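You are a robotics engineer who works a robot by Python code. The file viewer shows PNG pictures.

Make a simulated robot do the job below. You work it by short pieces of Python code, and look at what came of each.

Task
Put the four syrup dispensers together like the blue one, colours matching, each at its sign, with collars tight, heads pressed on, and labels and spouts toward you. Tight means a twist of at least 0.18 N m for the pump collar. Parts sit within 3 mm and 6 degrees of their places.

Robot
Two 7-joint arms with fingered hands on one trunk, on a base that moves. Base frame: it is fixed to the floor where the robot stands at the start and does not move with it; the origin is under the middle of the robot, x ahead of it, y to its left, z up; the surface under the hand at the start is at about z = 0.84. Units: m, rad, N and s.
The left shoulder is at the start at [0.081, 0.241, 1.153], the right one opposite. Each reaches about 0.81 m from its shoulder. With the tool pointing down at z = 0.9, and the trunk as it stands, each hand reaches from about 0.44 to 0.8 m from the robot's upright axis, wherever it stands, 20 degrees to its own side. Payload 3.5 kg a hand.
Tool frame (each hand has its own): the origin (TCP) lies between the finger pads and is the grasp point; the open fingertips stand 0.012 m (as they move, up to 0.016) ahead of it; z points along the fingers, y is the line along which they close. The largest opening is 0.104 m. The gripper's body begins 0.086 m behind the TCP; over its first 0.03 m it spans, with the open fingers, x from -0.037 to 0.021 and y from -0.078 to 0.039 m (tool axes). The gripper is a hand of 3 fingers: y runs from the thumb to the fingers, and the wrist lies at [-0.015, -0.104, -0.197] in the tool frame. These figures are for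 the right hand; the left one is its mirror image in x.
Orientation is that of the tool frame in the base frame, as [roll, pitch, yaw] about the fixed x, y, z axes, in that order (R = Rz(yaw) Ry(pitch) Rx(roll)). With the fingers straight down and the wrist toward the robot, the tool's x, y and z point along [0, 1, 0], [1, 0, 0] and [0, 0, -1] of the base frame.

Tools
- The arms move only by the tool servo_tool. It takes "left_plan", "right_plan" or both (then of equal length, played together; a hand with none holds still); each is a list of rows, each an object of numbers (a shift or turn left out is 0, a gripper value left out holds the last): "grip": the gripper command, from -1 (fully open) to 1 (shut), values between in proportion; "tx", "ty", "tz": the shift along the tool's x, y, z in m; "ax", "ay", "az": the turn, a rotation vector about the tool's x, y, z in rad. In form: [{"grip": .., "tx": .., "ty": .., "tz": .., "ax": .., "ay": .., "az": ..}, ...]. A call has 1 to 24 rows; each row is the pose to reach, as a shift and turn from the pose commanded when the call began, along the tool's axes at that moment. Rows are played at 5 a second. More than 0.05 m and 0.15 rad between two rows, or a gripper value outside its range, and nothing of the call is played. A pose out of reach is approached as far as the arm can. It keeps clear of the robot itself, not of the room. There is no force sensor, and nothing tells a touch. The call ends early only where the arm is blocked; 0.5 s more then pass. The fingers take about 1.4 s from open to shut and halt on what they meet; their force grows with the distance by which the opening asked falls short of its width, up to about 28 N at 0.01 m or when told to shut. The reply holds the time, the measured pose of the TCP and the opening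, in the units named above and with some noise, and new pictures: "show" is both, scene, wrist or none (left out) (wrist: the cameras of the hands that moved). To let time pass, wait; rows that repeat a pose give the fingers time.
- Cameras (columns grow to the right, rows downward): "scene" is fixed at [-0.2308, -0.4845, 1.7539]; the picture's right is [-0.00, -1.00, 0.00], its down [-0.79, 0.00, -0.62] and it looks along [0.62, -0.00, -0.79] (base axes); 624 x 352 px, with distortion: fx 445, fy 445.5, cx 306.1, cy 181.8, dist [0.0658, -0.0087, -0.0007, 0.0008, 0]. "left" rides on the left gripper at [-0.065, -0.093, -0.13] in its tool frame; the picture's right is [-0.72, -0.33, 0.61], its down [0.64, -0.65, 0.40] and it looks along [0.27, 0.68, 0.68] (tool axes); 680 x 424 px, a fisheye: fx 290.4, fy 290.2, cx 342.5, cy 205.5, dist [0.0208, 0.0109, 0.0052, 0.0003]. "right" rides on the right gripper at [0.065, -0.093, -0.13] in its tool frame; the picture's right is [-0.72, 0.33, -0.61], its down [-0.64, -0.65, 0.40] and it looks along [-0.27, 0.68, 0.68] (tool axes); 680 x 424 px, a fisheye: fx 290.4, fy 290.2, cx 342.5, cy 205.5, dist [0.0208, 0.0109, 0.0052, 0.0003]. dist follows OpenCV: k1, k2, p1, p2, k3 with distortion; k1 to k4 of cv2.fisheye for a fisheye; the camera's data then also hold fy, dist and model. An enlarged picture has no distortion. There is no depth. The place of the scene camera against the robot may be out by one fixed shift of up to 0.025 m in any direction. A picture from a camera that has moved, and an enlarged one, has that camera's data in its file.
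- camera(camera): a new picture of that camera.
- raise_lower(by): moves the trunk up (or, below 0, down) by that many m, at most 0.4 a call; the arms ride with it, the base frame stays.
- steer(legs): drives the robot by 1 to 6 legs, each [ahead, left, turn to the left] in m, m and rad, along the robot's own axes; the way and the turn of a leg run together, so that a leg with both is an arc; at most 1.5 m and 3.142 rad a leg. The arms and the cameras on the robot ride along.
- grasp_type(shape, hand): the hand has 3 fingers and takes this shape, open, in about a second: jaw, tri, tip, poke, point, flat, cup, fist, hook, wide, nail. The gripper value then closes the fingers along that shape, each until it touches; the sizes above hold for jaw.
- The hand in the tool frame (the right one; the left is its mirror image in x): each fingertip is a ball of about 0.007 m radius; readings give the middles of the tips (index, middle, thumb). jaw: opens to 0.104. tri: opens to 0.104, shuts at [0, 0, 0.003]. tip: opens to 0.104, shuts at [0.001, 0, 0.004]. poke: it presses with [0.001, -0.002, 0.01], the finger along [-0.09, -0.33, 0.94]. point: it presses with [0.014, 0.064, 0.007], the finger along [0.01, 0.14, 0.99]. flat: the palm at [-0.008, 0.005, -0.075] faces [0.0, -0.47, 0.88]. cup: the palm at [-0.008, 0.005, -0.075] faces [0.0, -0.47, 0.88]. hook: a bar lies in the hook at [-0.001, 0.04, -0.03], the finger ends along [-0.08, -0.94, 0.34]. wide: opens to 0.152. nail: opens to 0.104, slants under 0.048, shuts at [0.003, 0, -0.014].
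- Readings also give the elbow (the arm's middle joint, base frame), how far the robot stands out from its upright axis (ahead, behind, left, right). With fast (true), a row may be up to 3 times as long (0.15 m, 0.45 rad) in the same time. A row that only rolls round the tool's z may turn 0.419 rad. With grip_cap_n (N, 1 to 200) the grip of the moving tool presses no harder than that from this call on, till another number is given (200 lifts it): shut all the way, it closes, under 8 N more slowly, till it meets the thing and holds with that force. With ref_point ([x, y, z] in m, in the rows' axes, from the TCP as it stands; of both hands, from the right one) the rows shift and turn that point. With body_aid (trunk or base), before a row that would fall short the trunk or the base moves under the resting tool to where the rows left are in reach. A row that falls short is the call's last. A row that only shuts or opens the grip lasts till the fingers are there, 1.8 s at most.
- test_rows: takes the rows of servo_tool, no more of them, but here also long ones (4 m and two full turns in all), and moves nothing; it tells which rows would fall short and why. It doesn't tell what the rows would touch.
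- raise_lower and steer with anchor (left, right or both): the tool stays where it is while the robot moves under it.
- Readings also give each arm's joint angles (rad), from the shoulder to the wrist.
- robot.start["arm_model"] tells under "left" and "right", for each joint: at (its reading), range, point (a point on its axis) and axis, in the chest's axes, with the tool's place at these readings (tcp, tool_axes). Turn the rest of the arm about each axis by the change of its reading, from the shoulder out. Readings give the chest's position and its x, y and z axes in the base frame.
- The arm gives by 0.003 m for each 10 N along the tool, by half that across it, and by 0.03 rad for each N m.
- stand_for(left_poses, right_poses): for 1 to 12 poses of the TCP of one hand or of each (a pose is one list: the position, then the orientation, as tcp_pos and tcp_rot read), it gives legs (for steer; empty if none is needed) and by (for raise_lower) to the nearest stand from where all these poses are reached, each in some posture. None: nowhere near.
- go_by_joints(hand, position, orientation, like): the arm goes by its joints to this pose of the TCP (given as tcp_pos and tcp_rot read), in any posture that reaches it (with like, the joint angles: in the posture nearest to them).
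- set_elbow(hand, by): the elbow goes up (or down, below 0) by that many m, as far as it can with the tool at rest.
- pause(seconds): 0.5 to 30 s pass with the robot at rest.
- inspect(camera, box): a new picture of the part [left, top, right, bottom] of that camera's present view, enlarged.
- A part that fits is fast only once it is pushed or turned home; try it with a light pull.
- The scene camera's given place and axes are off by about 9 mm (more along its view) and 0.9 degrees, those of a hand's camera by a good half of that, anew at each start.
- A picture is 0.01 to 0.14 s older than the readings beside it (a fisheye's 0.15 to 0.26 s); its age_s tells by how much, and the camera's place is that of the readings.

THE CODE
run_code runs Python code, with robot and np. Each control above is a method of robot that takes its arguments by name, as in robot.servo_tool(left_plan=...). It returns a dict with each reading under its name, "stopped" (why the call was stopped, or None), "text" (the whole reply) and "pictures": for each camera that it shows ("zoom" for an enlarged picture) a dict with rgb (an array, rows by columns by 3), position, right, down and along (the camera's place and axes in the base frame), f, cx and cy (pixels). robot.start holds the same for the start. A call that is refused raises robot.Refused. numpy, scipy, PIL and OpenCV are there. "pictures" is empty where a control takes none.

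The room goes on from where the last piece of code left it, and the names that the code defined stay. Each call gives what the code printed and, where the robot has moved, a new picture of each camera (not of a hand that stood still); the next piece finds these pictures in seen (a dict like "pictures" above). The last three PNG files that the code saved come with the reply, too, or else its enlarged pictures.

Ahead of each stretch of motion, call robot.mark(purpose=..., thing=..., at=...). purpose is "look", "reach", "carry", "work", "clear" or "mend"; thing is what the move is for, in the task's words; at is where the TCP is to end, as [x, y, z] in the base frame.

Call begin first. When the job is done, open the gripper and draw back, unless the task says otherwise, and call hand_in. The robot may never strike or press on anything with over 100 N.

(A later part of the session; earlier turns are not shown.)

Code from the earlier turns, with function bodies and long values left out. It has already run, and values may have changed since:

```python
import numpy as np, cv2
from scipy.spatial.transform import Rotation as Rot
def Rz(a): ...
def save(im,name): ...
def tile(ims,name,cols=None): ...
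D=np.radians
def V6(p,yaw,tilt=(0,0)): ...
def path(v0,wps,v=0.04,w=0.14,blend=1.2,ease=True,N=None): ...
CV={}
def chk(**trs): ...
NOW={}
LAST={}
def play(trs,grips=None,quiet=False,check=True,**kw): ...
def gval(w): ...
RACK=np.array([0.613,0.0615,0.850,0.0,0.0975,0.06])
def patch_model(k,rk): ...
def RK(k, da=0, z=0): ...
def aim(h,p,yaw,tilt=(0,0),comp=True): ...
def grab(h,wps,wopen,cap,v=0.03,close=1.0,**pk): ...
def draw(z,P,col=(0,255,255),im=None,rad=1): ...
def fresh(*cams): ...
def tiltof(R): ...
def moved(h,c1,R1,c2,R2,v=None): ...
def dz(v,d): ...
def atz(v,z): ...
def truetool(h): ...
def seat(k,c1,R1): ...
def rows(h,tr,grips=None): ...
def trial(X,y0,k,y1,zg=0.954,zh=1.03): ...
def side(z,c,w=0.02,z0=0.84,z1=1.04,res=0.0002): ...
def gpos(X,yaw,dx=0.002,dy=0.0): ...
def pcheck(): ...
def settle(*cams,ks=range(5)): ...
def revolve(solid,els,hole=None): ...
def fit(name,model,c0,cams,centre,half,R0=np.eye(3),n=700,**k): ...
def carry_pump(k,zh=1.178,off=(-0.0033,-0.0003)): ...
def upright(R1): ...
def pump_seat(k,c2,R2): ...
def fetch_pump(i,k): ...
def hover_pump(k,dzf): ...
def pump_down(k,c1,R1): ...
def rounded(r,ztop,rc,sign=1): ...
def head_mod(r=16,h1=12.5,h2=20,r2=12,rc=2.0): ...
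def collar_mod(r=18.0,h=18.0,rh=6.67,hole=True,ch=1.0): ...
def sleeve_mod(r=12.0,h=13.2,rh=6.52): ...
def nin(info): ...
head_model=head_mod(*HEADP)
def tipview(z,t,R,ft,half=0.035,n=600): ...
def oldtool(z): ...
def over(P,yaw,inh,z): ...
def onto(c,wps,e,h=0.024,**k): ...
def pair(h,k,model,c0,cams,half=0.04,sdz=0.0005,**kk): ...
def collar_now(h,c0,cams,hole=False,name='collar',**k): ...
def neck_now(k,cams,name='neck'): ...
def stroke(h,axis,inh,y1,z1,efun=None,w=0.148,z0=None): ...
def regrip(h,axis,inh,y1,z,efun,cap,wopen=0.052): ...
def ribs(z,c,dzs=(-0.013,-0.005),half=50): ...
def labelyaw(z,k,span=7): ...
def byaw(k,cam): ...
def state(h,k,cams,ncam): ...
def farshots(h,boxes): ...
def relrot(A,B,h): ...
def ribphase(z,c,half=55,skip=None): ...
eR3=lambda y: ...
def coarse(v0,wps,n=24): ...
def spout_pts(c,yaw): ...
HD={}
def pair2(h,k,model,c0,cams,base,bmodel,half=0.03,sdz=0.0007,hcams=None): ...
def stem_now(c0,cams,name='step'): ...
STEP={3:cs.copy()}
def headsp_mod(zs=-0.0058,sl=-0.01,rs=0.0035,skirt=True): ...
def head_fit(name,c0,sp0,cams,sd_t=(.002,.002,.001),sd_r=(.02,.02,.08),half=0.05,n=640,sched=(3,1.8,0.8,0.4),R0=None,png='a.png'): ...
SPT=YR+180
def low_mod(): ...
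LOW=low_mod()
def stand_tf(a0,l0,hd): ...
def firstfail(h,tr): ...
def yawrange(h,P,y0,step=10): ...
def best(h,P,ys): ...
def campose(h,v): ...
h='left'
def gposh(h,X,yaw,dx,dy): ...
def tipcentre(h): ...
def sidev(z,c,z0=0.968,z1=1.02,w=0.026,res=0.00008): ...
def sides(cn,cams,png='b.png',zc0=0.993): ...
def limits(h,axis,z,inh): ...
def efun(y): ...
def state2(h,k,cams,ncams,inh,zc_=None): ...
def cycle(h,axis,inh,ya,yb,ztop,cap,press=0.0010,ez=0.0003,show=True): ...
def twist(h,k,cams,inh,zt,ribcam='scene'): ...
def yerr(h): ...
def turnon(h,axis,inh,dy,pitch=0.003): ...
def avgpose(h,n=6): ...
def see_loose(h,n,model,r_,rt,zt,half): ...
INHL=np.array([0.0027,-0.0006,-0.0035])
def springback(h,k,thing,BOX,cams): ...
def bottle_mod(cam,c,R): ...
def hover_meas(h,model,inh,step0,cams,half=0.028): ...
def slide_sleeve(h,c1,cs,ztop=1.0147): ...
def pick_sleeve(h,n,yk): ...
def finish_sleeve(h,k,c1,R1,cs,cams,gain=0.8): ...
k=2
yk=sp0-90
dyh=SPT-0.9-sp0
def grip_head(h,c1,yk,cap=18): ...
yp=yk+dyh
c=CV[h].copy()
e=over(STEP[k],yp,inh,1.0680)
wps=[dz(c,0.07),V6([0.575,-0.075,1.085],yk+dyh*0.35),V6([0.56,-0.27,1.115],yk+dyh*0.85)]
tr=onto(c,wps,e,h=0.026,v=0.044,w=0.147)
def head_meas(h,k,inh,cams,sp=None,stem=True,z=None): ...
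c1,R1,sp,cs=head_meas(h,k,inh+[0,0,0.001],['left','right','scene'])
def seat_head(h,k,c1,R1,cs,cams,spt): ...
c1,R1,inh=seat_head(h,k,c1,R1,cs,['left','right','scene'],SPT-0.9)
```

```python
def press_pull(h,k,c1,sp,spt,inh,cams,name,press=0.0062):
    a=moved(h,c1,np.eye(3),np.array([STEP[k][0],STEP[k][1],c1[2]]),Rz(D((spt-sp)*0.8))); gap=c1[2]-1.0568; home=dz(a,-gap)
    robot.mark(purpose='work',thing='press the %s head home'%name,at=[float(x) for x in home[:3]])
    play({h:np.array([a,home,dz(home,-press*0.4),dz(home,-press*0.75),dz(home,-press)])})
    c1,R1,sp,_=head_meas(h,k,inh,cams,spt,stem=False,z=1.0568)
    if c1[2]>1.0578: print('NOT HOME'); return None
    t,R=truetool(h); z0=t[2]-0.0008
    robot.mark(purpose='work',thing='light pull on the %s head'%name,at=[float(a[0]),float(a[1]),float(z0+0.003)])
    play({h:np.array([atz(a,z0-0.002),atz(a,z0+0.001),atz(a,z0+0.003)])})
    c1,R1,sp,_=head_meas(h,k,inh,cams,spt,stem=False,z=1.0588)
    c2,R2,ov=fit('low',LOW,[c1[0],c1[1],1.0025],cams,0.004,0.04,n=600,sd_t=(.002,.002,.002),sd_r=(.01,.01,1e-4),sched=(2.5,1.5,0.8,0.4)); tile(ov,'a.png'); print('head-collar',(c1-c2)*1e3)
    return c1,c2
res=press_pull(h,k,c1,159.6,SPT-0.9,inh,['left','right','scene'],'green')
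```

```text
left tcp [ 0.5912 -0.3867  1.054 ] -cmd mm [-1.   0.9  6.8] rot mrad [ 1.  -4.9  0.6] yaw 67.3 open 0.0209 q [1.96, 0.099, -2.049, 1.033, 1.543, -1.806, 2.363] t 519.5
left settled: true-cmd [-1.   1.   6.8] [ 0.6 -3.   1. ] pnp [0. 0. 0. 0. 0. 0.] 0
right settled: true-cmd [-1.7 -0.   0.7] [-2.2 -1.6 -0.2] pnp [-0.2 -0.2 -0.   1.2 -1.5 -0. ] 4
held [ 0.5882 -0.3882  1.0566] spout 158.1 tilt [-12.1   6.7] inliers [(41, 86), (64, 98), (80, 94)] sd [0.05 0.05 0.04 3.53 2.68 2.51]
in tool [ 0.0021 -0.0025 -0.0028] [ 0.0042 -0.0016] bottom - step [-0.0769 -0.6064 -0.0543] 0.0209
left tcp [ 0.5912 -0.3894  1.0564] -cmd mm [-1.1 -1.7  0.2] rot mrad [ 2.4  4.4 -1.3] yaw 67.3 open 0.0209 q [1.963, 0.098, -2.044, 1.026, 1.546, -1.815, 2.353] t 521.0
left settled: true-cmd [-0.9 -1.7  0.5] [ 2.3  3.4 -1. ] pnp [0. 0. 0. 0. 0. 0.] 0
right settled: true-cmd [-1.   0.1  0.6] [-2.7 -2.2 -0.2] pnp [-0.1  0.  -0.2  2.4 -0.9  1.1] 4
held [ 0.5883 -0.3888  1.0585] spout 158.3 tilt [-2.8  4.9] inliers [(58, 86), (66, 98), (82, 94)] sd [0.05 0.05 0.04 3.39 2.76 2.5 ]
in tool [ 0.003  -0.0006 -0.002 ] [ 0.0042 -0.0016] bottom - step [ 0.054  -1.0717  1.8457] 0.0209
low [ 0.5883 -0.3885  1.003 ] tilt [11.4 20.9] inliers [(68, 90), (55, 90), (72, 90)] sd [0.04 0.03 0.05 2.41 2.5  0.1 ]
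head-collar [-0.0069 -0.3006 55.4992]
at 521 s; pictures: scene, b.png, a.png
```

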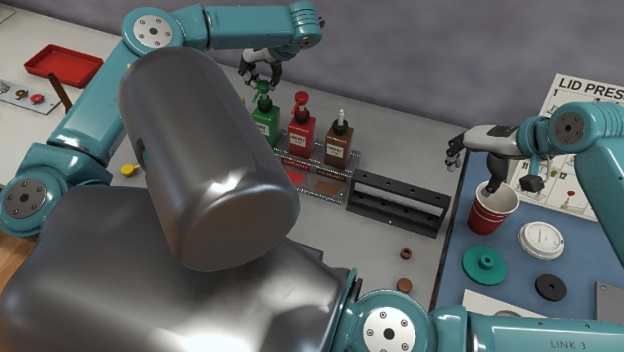

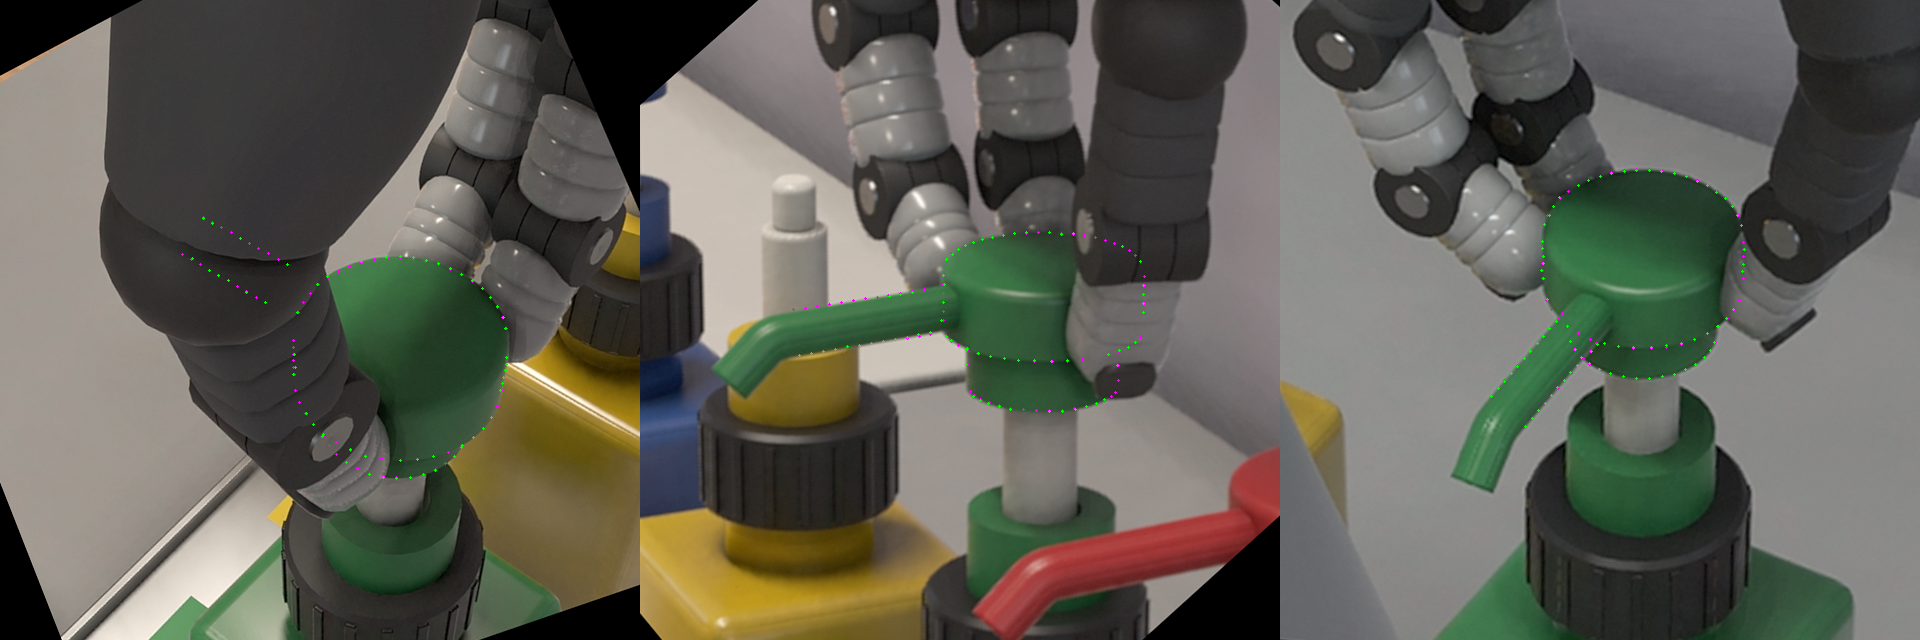

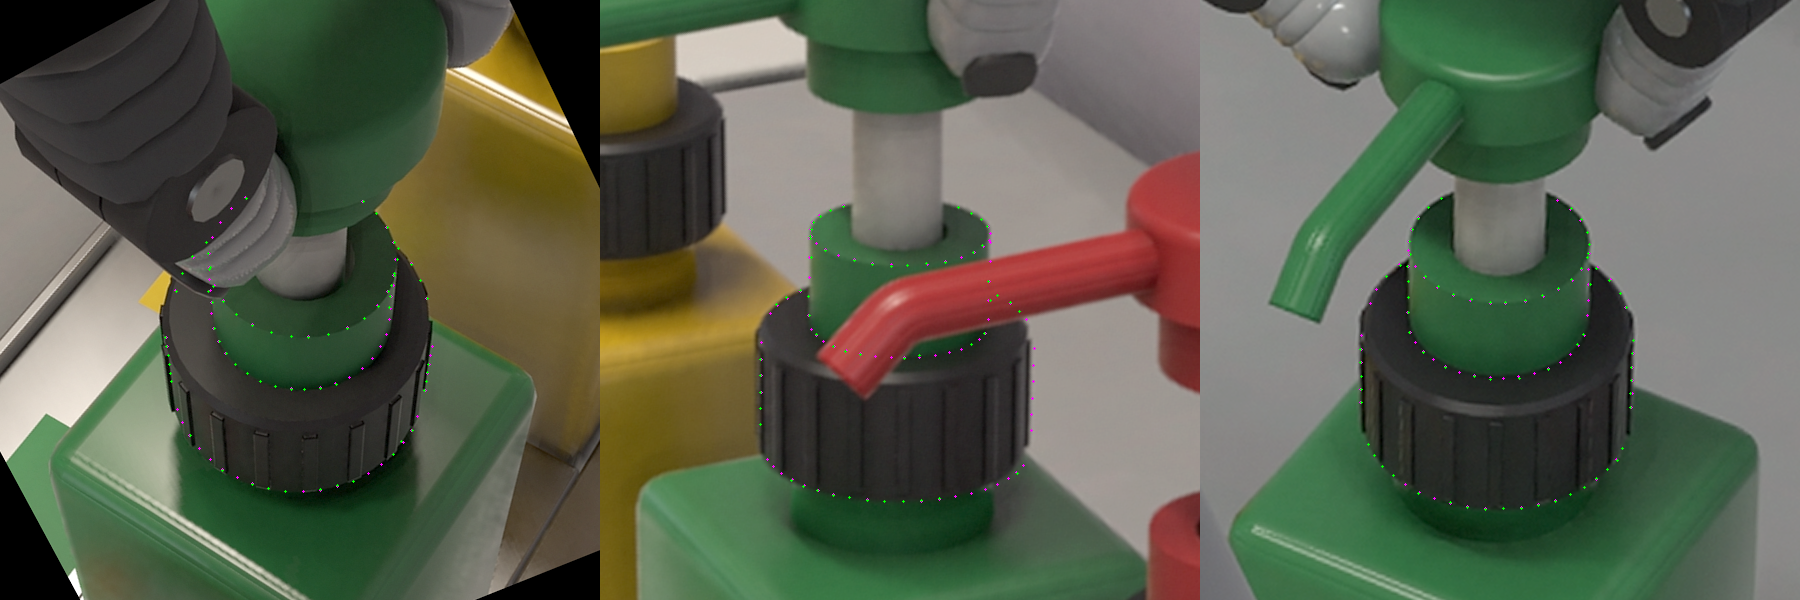

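```python
def setdown(h,name,wopen=0.054):
    c=CV[h].copy(); d_=dz(c,-0.0028)
    robot.mark(purpose='clear',thing='%s dispenser'%name,at=[float(c[0]),float(c[1]),1.10])
    play({h:np.array([d_,d_,d_])},{h:[1,1,gval(wopen)]})
setdown(h,'green')
n='yellow'; k=1; X=HD[n][0]; sp0=HD[n][1]; yk=36; dyh=SPT-0.9-360-sp0; print(yk,yk+dyh)
c=CV[h].copy(); hov=V6([*gposh(h,X,yk,0.0022,0.0008)[:2],0.884],yk); hov[:2]-=[-0.002,0.0005]
up=atz(c,1.105); up[4:]=0
wps=[up,V6([0.55,-0.24,1.11],57),V6([0.51,-0.08,1.02],42),atz(hov,0.93),hov]
e=over(STEP[k],yk+dyh,INHL,1.0675)
w2=[atz(hov,0.856),atz(hov,0.94),V6([0.52,-0.12,1.07],yk+dyh*0.45),V6([0.57,-0.24,1.115],yk+dyh*0.85),atz(e,1.09),atz(e,1.045)]
print(chk(left=coarse(c,wps+w2)))
tr=path(c,wps,v=0.044,blend=0.9); print(np.round(np.c_[tr[:,:3],np.degrees(tr[:,3])],3))
robot.mark(purpose='reach',thing='yellow head',at=[float(X[0]),float(X[1]),0.858])
play({h:tr},{h:gval(0.054)})
settle('left','right','scene')
c1,R1,sp=head_fit(n,X,sp0,['left'],sd_t=(.002,.002,.0002),sd_r=(1e-3,1e-3,.03))
t,R=truetool(h); print(R.T@(c1-t),c1-X)
cg,Rg_,spg=head_fit('green',[*STEP[2][:2],1.0568],SPT-0.9,['right','scene'],sd_t=(.002,.002,.002),png='b.png')
```

```text
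left tcp [ 0.5906 -0.3877  1.0537] -cmd mm [-1.6 -0.   0.3] rot mrad [2.5 2.8 0. ] yaw 67.3 open 0.0525 q [1.962, 0.101, -2.044, 1.033, 1.543, -1.813, 2.358] t 523.2
36 -103.94696623585455
(True, 'every row is in reach')
[[ 0.592 -0.388  1.072 67.293]
 [ 0.587 -0.37   1.101 66.06 ]
 [ 0.576 -0.33   1.107 63.274]
 [ 0.564 -0.289  1.108 60.441]
 [ 0.553 -0.249  1.107 57.484]
 [ 0.543 -0.21   1.093 54.199]
 [ 0.534 -0.174  1.073 50.824]
 [ 0.525 -0.138  1.053 47.449]
 [ 0.516 -0.103  1.032 44.085]
 [ 0.508 -0.073  1.002 40.976]
 [ 0.501 -0.054  0.966 38.376]
 [ 0.497 -0.04   0.926 36.508]
 [ 0.496 -0.037  0.897 36.   ]
 [ 0.496 -0.037  0.884 36.   ]]
left tcp [ 0.4939 -0.0378  0.8845] -cmd mm [-1.7 -1.2  0.5] rot mrad [1.5 4.7 3.8] yaw 36.0 open 0.0528 q [1.808, 1.491, -2.246, 2.19, 0.59, -1.335, 1.993] t 526.4
left settled: true-cmd [-2.  -0.8  0.3] [2.8 5.9 3.3] pnp [ 0.1  1.   0.5 -1.2 -0.8  2.5] 1
right settled: true-cmd [-1.2  0.1  0.5] [-2.6 -2.4 -0.2] pnp [-0.1  0.1 -0.2  2.5 -0.9  1.2] 4
yellow [ 0.4917 -0.0352  0.8608] spout -61.8 tilt [-0.1  0.1] inliers [(74, 88)] sd [0.07 0.13 0.18 0.99 1.   2.38]
[ 0.0027 -0.0001  0.0235] [ 0.0001 -0.0004 -0.0002]
green [ 0.5881 -0.3878  1.0567] spout 158.1 tilt [-11.8   3.8] inliers [(63, 98), (87, 94)] sd [0.1  0.05 0.06 3.45 2.88 2.81]
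at 527 s; pictures: scene, left, a.png, b.png
```

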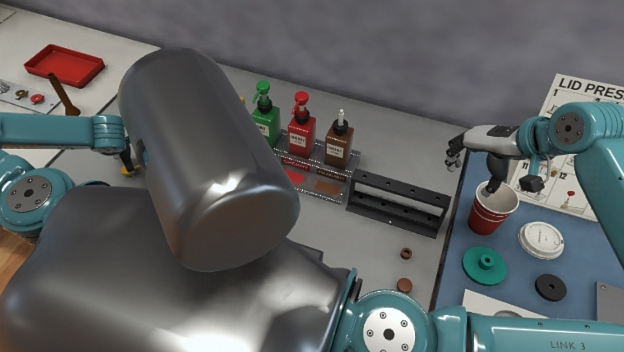

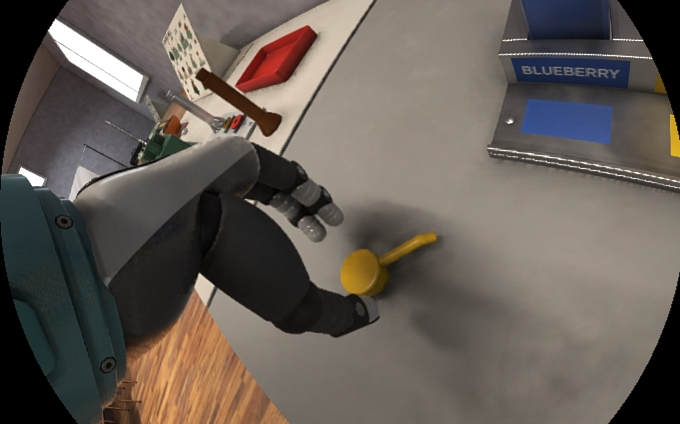

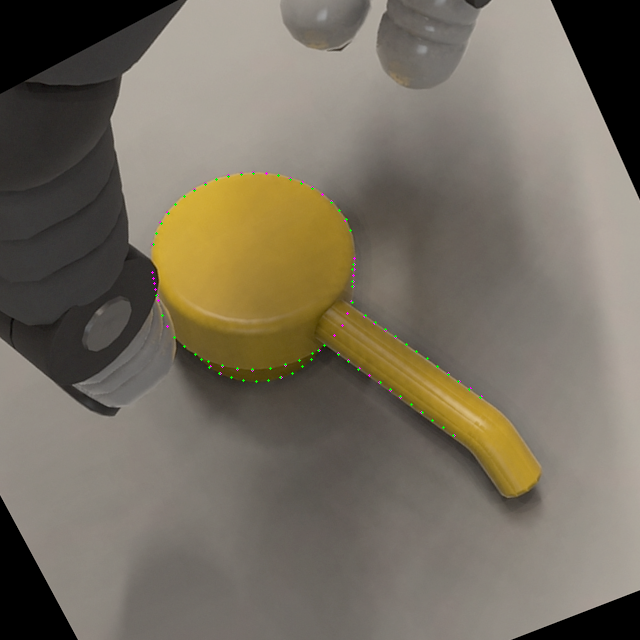

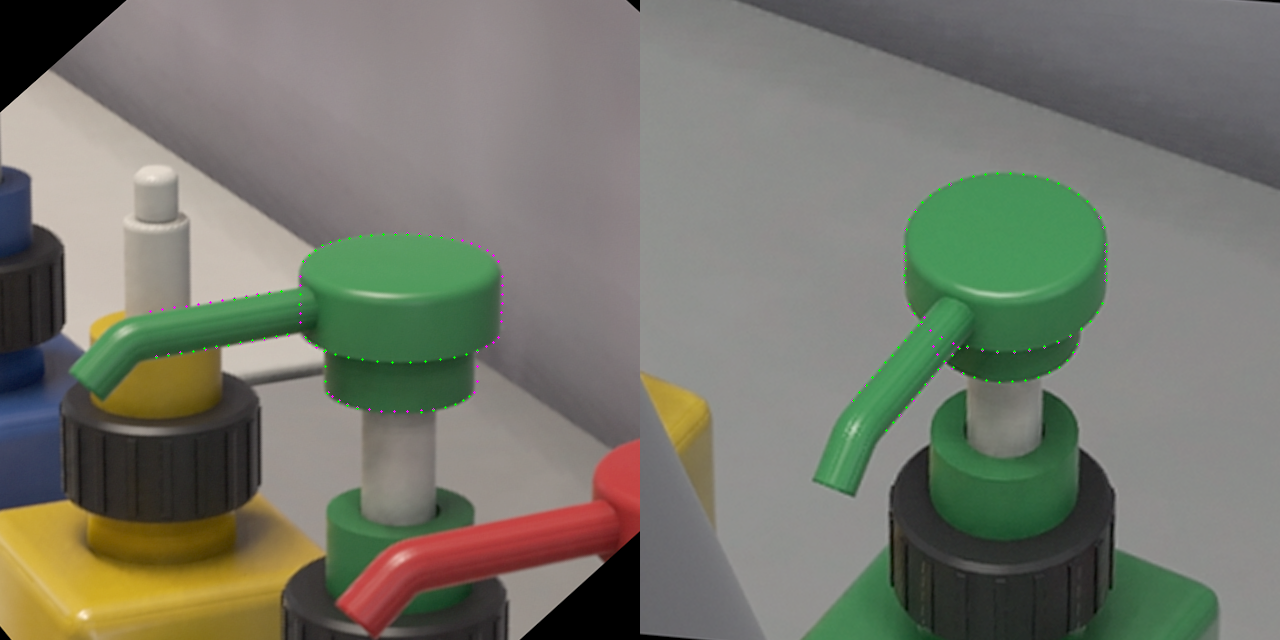

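```python
inh=grip_head(h,c1,yk); assert abs(inh[0]-0.0025)<0.003 and abs(inh[1])<0.003
yp=yk+dyh; c=CV[h].copy(); e=over(STEP[k],yp,inh,1.0675); e[:2]-=[-0.0018,-0.0005]
wps=[dz(c,0.05),V6([0.52,-0.12,1.07],yk+dyh*0.45),V6([0.57,-0.24,1.112],yk+dyh*0.85)]
tr=onto(c,wps,e,h=0.028,v=0.044,w=0.147); print(chk(left=tr)); print(np.round(np.c_[tr[:,:3],np.degrees(tr[:,3])-98],3)[6:])
robot.mark(purpose='carry',thing='yellow head onto the yellow pump stem',at=[float(e[0]),float(e[1]),1.055])
play({h:tr})
c1,R1,sp,cs=head_meas(h,k,inh+[0,0,0.0005],['left','right'])
```

```text
left tcp [ 0.4923 -0.0365  0.858 ] -cmd mm [-2.9 -1.   0.6] rot mrad [ 2.8  4.7 -0.7] yaw 35.8 open 0.0229 q [1.74, 1.445, -2.272, 2.142, 0.532, -1.274, 2.063] t 529.6
[ 0.0025 -0.0009] 0.020406749984172304 [[-0.0071, 0.0171, 0.0042], [0.0115, 0.0174, 0.0039], [0.0003, -0.0212, 0.0029]]
held [ 0.4904 -0.0351  0.8606] tilt [-17.5   5.6] inliers [(51, 66)] sd [ 0.13  0.23  0.29  9.65 10.47  0.1 ]
[ 0.0023 -0.0008 -0.0025]
(True, 'every row is in reach')
[[   0.513   -0.095    1.021 -106.2  ]
 [   0.516   -0.105    1.042 -114.179]
 [   0.52    -0.117    1.06  -122.158]
 [   0.525   -0.132    1.073 -130.137]
 [   0.532   -0.148    1.08  -138.116]
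 [   0.539   -0.165    1.086 -146.095]
 [   0.546   -0.182    1.092 -154.074]
 [   0.553   -0.199    1.098 -162.053]
 [   0.56    -0.217    1.104 -170.031]
 [   0.569   -0.234    1.108 -178.01 ]
 [   0.583   -0.254    1.107 -185.989]
 [   0.602   -0.275    1.102 -193.968]
 [   0.616   -0.29     1.097 -199.553]
 [   0.622   -0.296    1.096 -201.947]
 [   0.622   -0.296    1.085 -201.947]
 [   0.622   -0.296    1.074 -201.947]
 [   0.622   -0.296    1.068 -201.947]]
left tcp [ 0.6214 -0.2966  1.0677] -cmd mm [-0.6 -0.6  0.2] rot mrad [-3.3  4.  -0.3] yaw -103.9 open 0.0212 q [1.81, 0.693, -1.658, 0.923, 2.265, -1.405, -1.255] t 534.7
left settled: true-cmd [-0.8 -0.9  0.8] [-5.1  4.5  1. ] pnp [-0.3 -0.4  0.   0.7 -1.5 -1.2] 5
right settled: true-cmd [-1.3  0.   0.5] [-2.6 -2.2 -0.2] pnp [-0.1  0.2 -0.2  2.4 -1.   1.2] 4
held [ 0.6238 -0.2964  1.0696] spout 159.4 tilt [ 3.  24.7] inliers [(69, 90), (49, 98)] sd [0.06 0.08 0.04 4.66 2.89 2.97]
step [ 0.6227 -0.2963  1.0358] tilt [ 2.1 -1.7] inliers [(44, 58), (35, 58)] sd [0.05 0.05 0.06 3.66 3.   0.1 ]
in tool [ 0.0024 -0.0011 -0.0013] [ 0.0038 -0.0016] bottom - step [ 0.5242 -0.0751 12.7803] 0.0212
at 535 s; pictures: scene, left, c.png, b.png, a.png
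```

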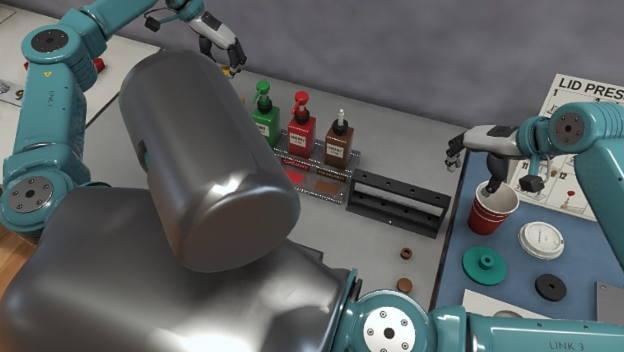

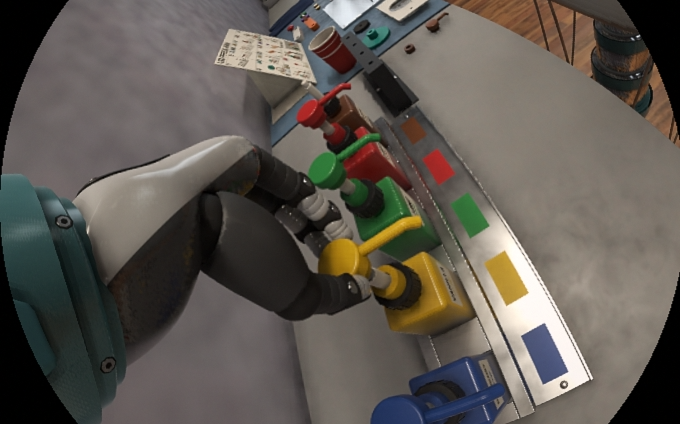

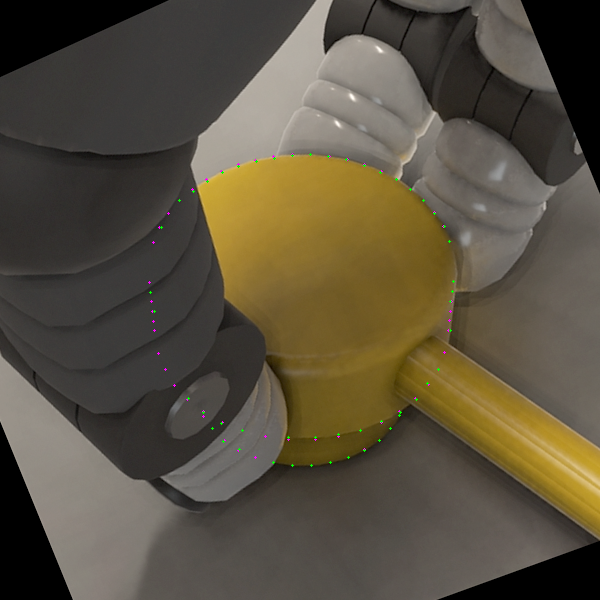

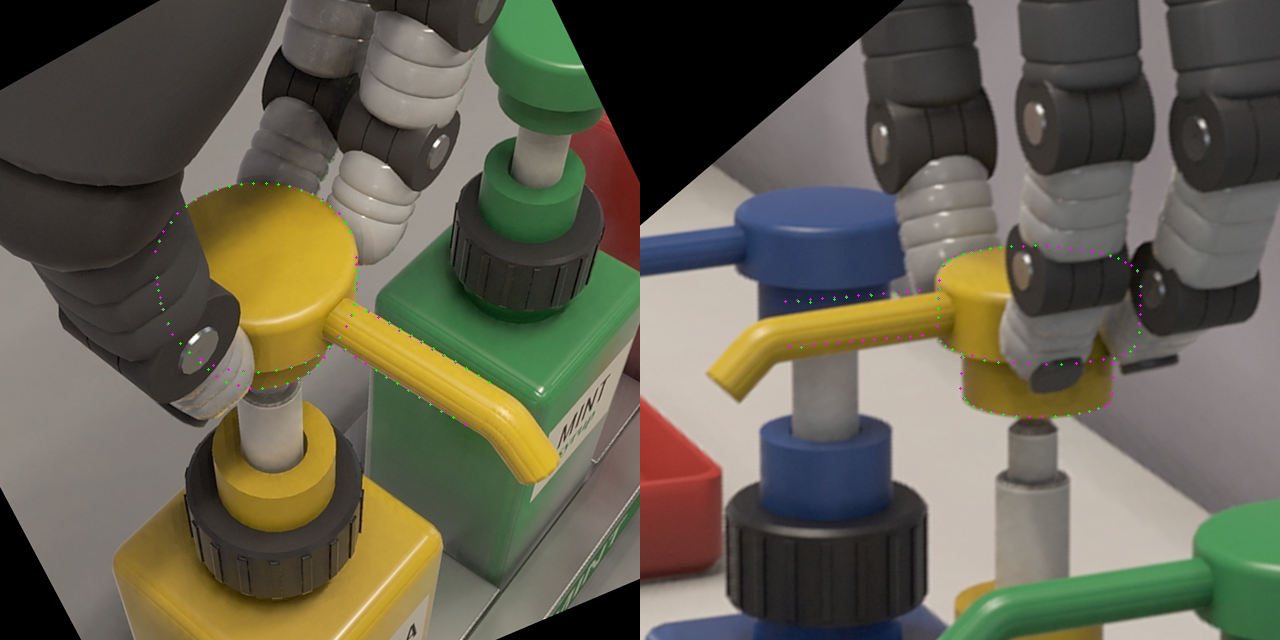

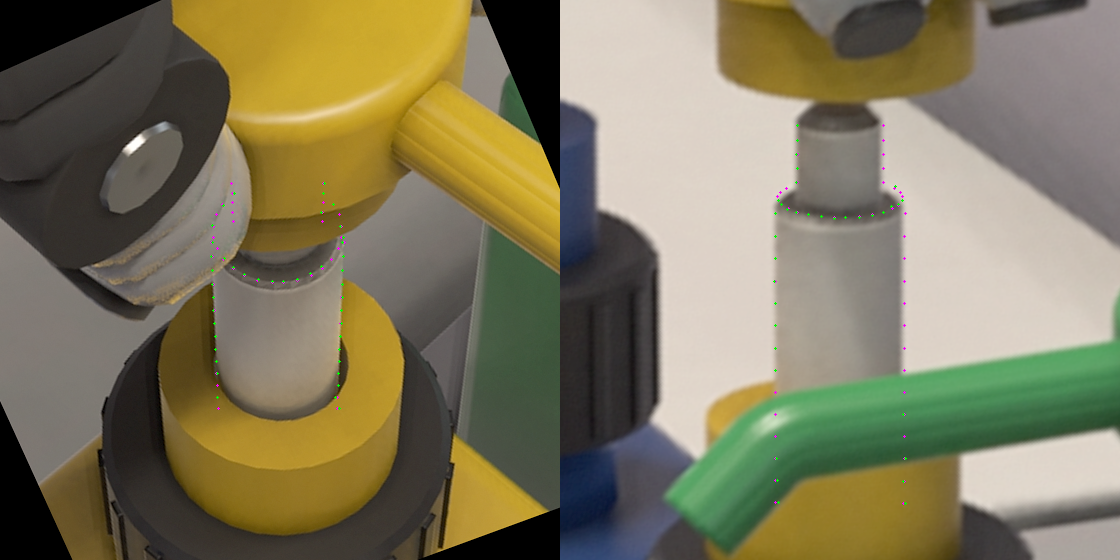

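```python
c1,R1,inh=seat_head(h,k,c1,R1,cs,['left','right'],SPT-1.0)
```

```text
[-0.001   0.0002 -0.0024 -0.0289 -0.0037 -0.0246]
left tcp [ 0.6206 -0.2965  1.0667] -cmd mm [-0.2 -0.7  1.7] rot mrad [ 0.   3.4 -2.9] yaw -105.6 open 0.0212 q [1.806, 0.702, -1.655, 0.949, 2.255, -1.396, -1.281] t 535.8
left settled: true-cmd [-1.1 -1.5  0.9] [-1.   5.7 -2.9] pnp [ 0.5 -0.5  0.8  1.4 -0.3 -2. ] 5
right settled: true-cmd [-1.2  0.1  0.5] [-2.5 -2.2 -0.2] pnp [-0.1  0.  -0.1  2.4 -1.   1.2] 4
held [ 0.6221 -0.2968  1.0672] spout 159.1 tilt [ -0.3 -30.9] inliers [(74, 90), (65, 98)] sd [0.05 0.07 0.04 5.23 3.22 2.61]
step [ 0.6227 -0.2963  1.0358] tilt [ 1.5 -1.1] inliers [(41, 58), (33, 58)] sd [0.05 0.06 0.07 3.83 2.97 0.1 ]
in tool [ 0.0022 -0.0011 -0.0012] [ 0.0038 -0.0016] bottom - step [ 0.0918 -0.4642 10.4261] 0.0212
not lined up
at 536 s; pictures: scene, b.png, a.png
```

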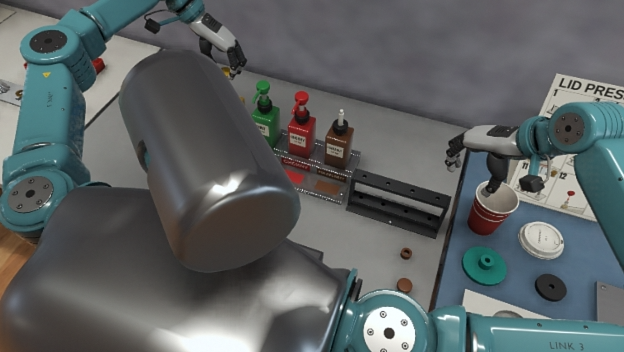

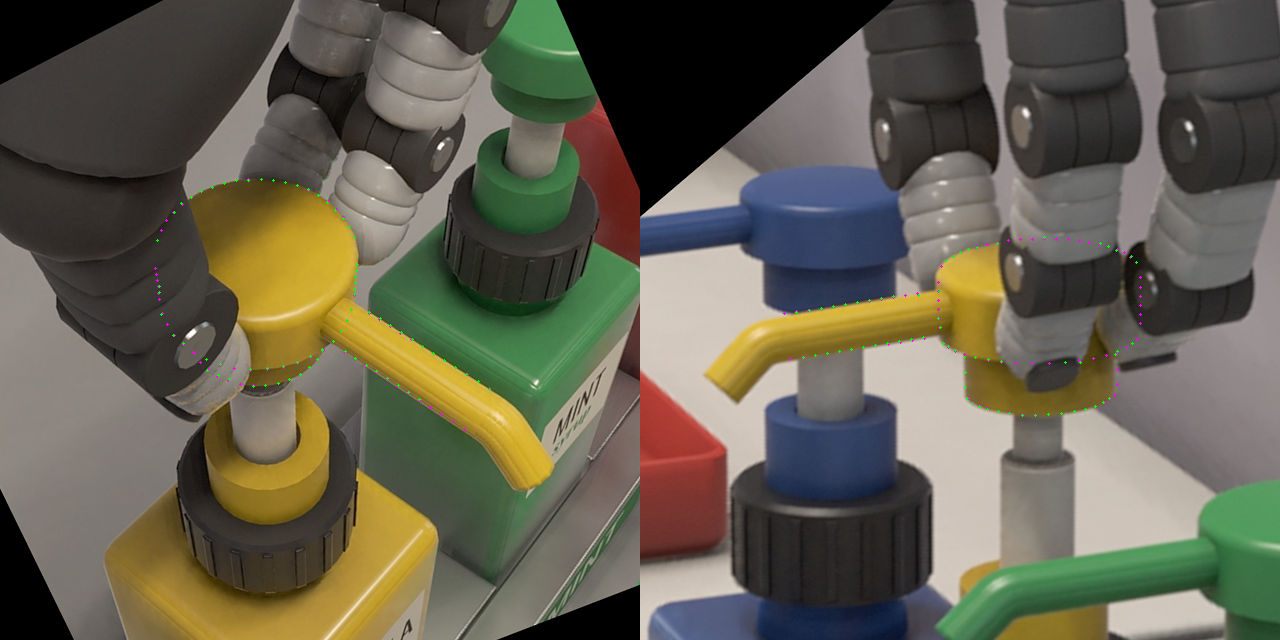

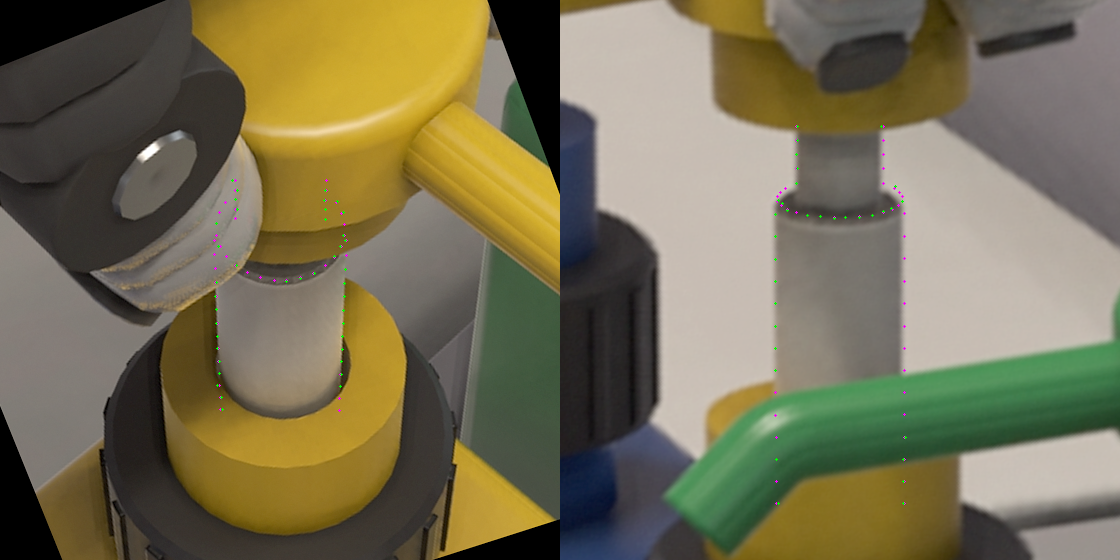

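```python
cb=c1+R1@[0,0,-0.021]; dR=Rot.from_rotvec([0,0.025,D(-0.8)]).as_matrix()
a=moved(h,cb,np.eye(3),np.array([STEP[k][0],STEP[k][1],cb[2]]),dR); print(a-CV[h]); drop=c1[2]-1.059
play({h:np.array([a,dz(a,-0.0008),dz(a,-drop*0.35),dz(a,-drop*0.7),dz(a,-drop)])})
c1,R1,sp,cs=head_meas(h,k,inh,['left','right'],SPT-0.5,stem=False)
```

```text
[ 0.0004  0.0006  0.0001 -0.0139 -0.0002  0.0251]
left tcp [ 0.6208 -0.2955  1.0576] -cmd mm [-0.5 -0.2  0.6] rot mrad [-0.7  2.1  0.9] yaw -106.4 open 0.0212 q [1.784, 0.679, -1.646, 0.899, 2.264, -1.422, -1.309] t 537.5
left settled: true-cmd [-1.2 -1.2  0.8] [-2.   3.2  2. ] pnp [-0.2 -0.9  0.6  1.1 -0.6 -1.7] 5
right settled: true-cmd [-1.2  0.1  0.5] [-2.6 -2.2 -0.2] pnp [-0.1  0.  -0.1  2.4 -1.1  1.1] 4
held [ 0.6225 -0.296   1.0589] spout 158.4 tilt [  3.6 -11. ] inliers [(67, 90), (55, 98)] sd [0.05 0.07 0.05 4.87 2.92 2.54]
in tool [ 0.0022 -0.0011 -0.0012] [ 0.0038 -0.0016] bottom - step [0.0424 0.3406 2.1505] 0.0212
at 538 s; pictures: scene, left, b.png
```

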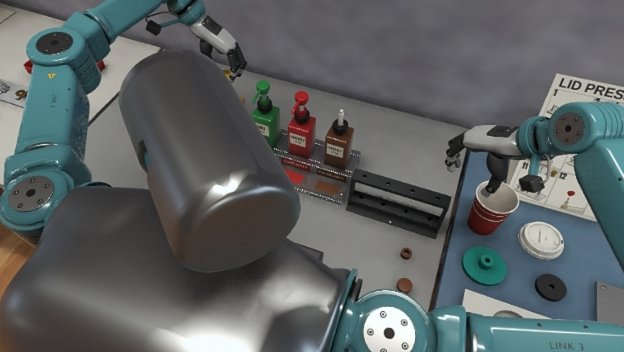

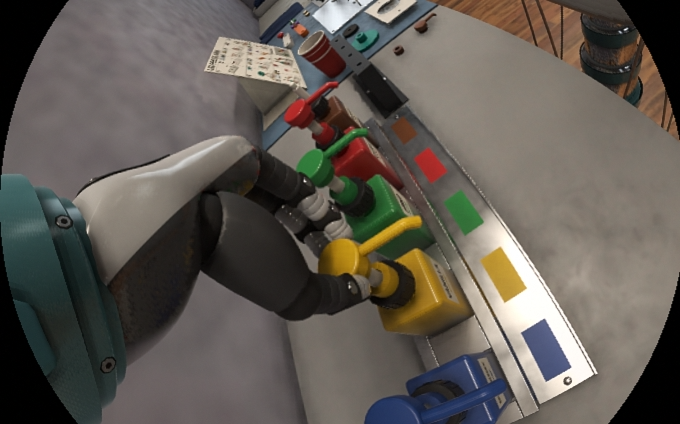

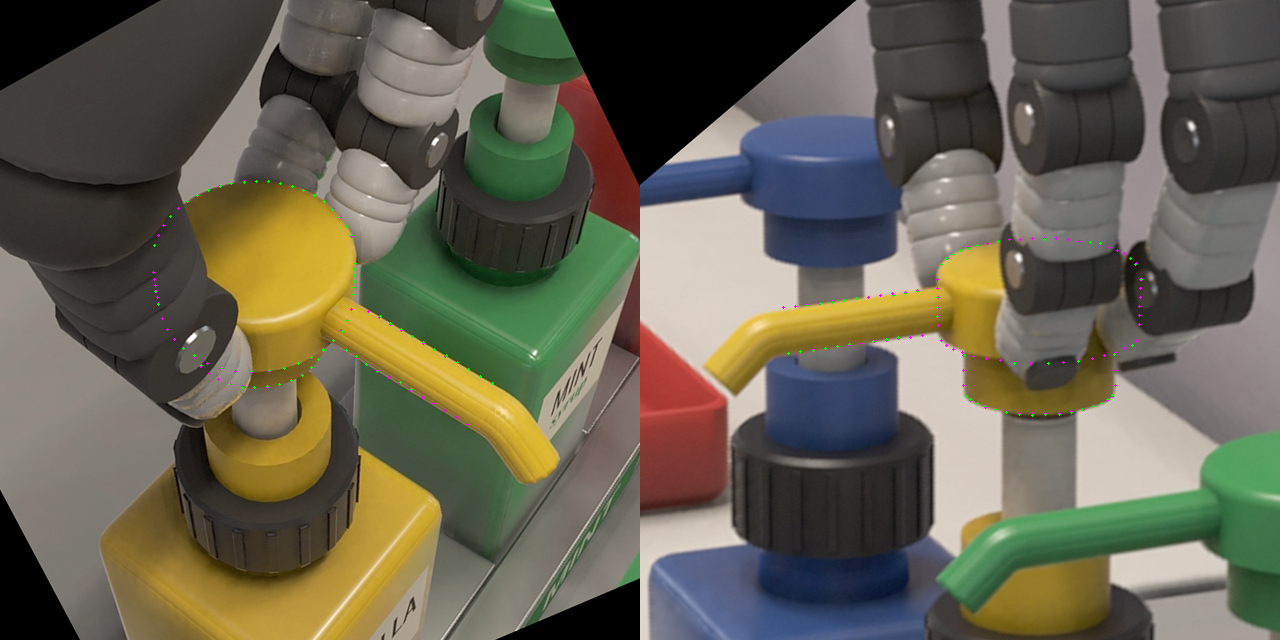

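```python
res=press_pull(h,k,c1,sp,SPT-1.0,inh,['left','right'],'yellow')
```

```text
left tcp [ 0.6198 -0.2957  1.0541] -cmd mm [-1.7 -0.2  5.5] rot mrad [-4.1 -2.   2.9] yaw -106.9 open 0.0223 q [1.772, 0.679, -1.639, 0.897, 2.262, -1.422, -1.323] t 539.5
left settled: true-cmd [-1.9 -1.1  6. ] [-6.3 -1.3  2.8] pnp [-0.5 -0.5  0.2  1.9 -0.9 -0.1] 5
right settled: true-cmd [-1.8 -0.1  0.4] [-2.2 -2.8 -0.2] pnp [ 0.3 -1.   0.2  2.5  0.9 -0.2] 4
held [ 0.6223 -0.2964  1.0567] spout 157.4 tilt [ 2.  -4.6] inliers [(72, 90), (55, 98)] sd [0.05 0.06 0.04 4.38 2.77 2.53]
in tool [ 0.0026 -0.0009 -0.0021] [ 0.0033 -0.0016] bottom - step [-0.282  -0.0727 -0.07  ] 0.022
left tcp [ 0.6209 -0.2954  1.0572] -cmd mm [-0.6  0.1  0.4] rot mrad [0.3 2.8 4.3] yaw -106.9 open 0.0212 q [1.775, 0.679, -1.635, 0.894, 2.258, -1.431, -1.318] t 541.1
left settled: true-cmd [-1.3 -0.7 -0.2] [-1.   3.8  3.2] pnp [ 0.6 -0.2  0.9  1.9  0.3 -0.4] 5
right settled: true-cmd [-1.   0.   0.7] [-2.7 -2.1 -0.2] pnp [-0.1  0.1  0.  -0.2 -0.8  0.4] 4
held [ 0.623  -0.2961  1.0576] spout 159.3 tilt [10.4  2.4] inliers [(75, 90), (55, 98)] sd [0.06 0.07 0.05 5.03 3.08 2.61]
in tool [ 0.0027 -0.0009 -0.001 ] [ 0.0027 -0.0005] bottom - step [0.2612 0.4075 0.7991] 0.0212
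low [ 0.6225 -0.2957  1.0022] tilt [ -5.2 -12.7] inliers [(76, 90), (58, 90)] sd [0.03 0.04 0.05 2.76 2.79 0.1 ]
head-collar [ 0.5544 -0.3527 55.3422]
at 542 s; pictures: scene, b.png, a.png
```

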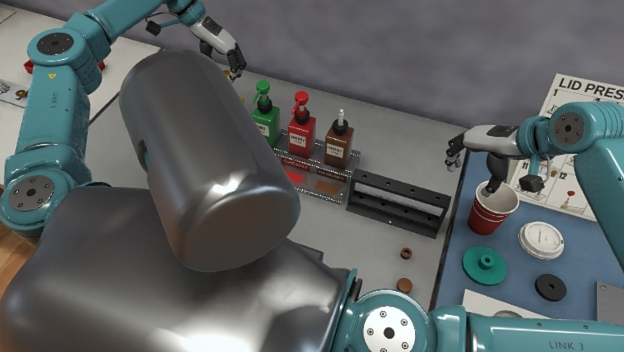

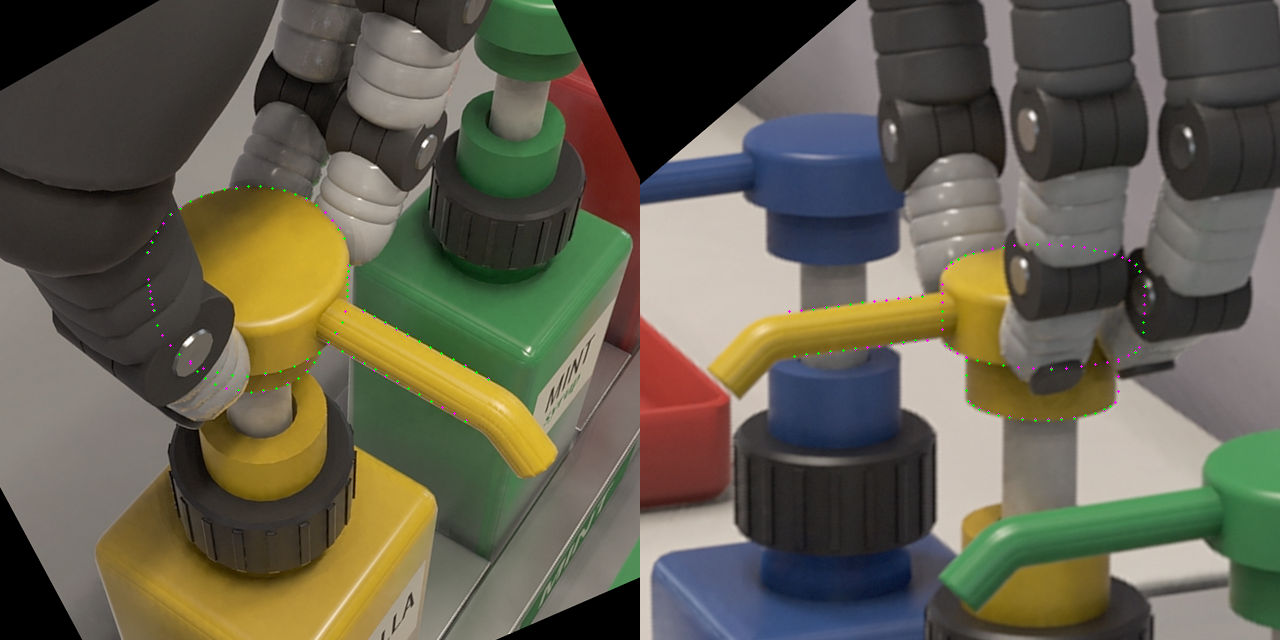

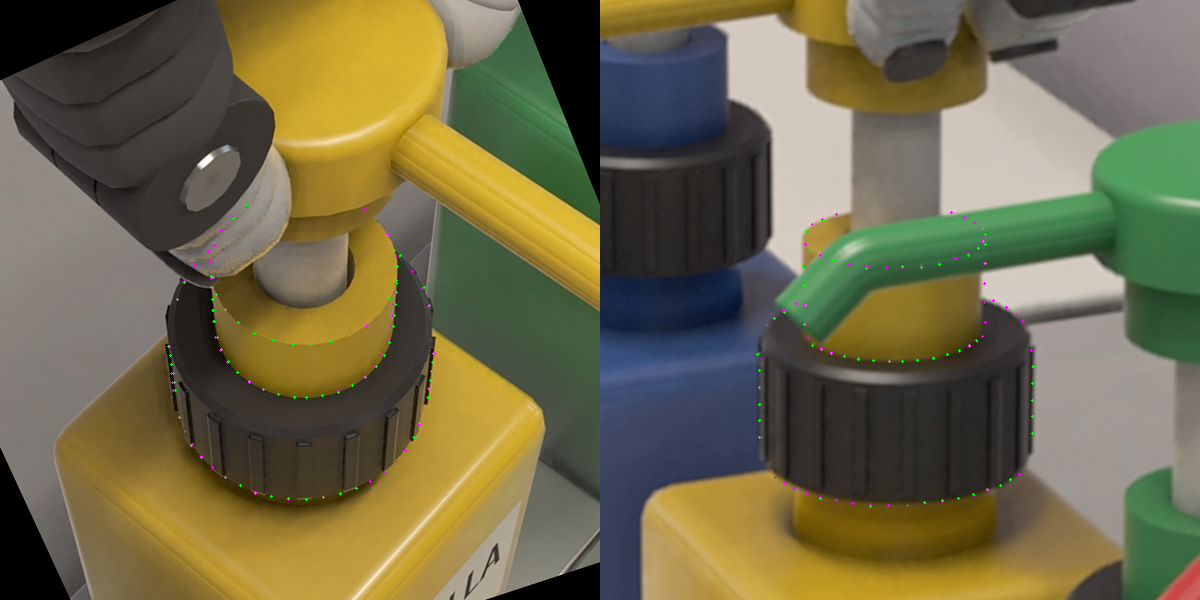

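```python
play({h:np.array([dz(CV[h],0.0015)])})
c1,R1,sp,_=head_meas(h,k,inh,['left','right'],158.5,stem=False,z=1.0591)
c2,R2,ov=fit('low',LOW,[c1[0],c1[1],1.0028],['left','right'],0.004,0.04,n=600,sd_t=(.002,.002,.002),sd_r=(.01,.01,1e-4),sched=(2.5,1.5,0.8,0.4)); tile(ov,'a.png'); print('head-collar',(c1-c2)*1e3)
# plan the left hand's retreat and the right hand's work
im=NOW['left']['rgb'].copy(); c=CV['left']
cands=[(V6([0.52,-0.22,1.16],-95),(255,0,0)),(V6([0.50,-0.20,1.15],-105),(0,255,255)),(V6([0.48,-0.22,1.16],-80),(0,255,0))]
for v,col in cands:
    p=campose('left',v); print(chk(left=coarse(c,[atz(c,1.11),v])))
    for q in range(5): im=draw(p,RK(q,0,1.04),col,im,4); im=draw(p,patch_model(q,RACK).mean(0),col,im,2)
save(im,'c.png')
```

```text
left tcp [ 0.6217 -0.2967  1.0584] -cmd mm [ 0.2 -1.2  0.1] rot mrad [0.7 3.7 2.4] yaw -106.9 open 0.0212 q [1.777, 0.674, -1.634, 0.89, 2.258, -1.433, -1.316] t 541.9
left settled: true-cmd [-0.6 -1.7 -0.8] [-0.5  5.6  3.2] pnp [ 0.9 -0.2  0.9  1.4 -0.6 -2.4] 5
right settled: true-cmd [-1.   0.   0.6] [-2.6 -1.8 -0.2] pnp [-0.1  0.   0.  -0.2 -0.9  0.5] 4
held [ 0.6236 -0.2971  1.0586] spout 159.5 tilt [19.9  1.9] inliers [(66, 90), (59, 98)] sd [0.05 0.07 0.04 5.04 2.77 2.78]
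in tool [ 0.0025 -0.0009 -0.0011] [ 0.0027 -0.0005] bottom - step [ 0.8552 -0.378   1.7955] 0.0212
low [ 0.6229 -0.2964  1.0033] tilt [  0.2 -11. ] inliers [(75, 90), (48, 90)] sd [0.03 0.04 0.05 2.83 3.14 0.1 ]
head-collar [ 0.7318 -0.6065 55.2408]
(True, 'every row is in reach')
(True, 'every row is in reach')
(True, 'every row is in reach')
at 542 s; pictures: scene, b.png, a.png, c.png
```

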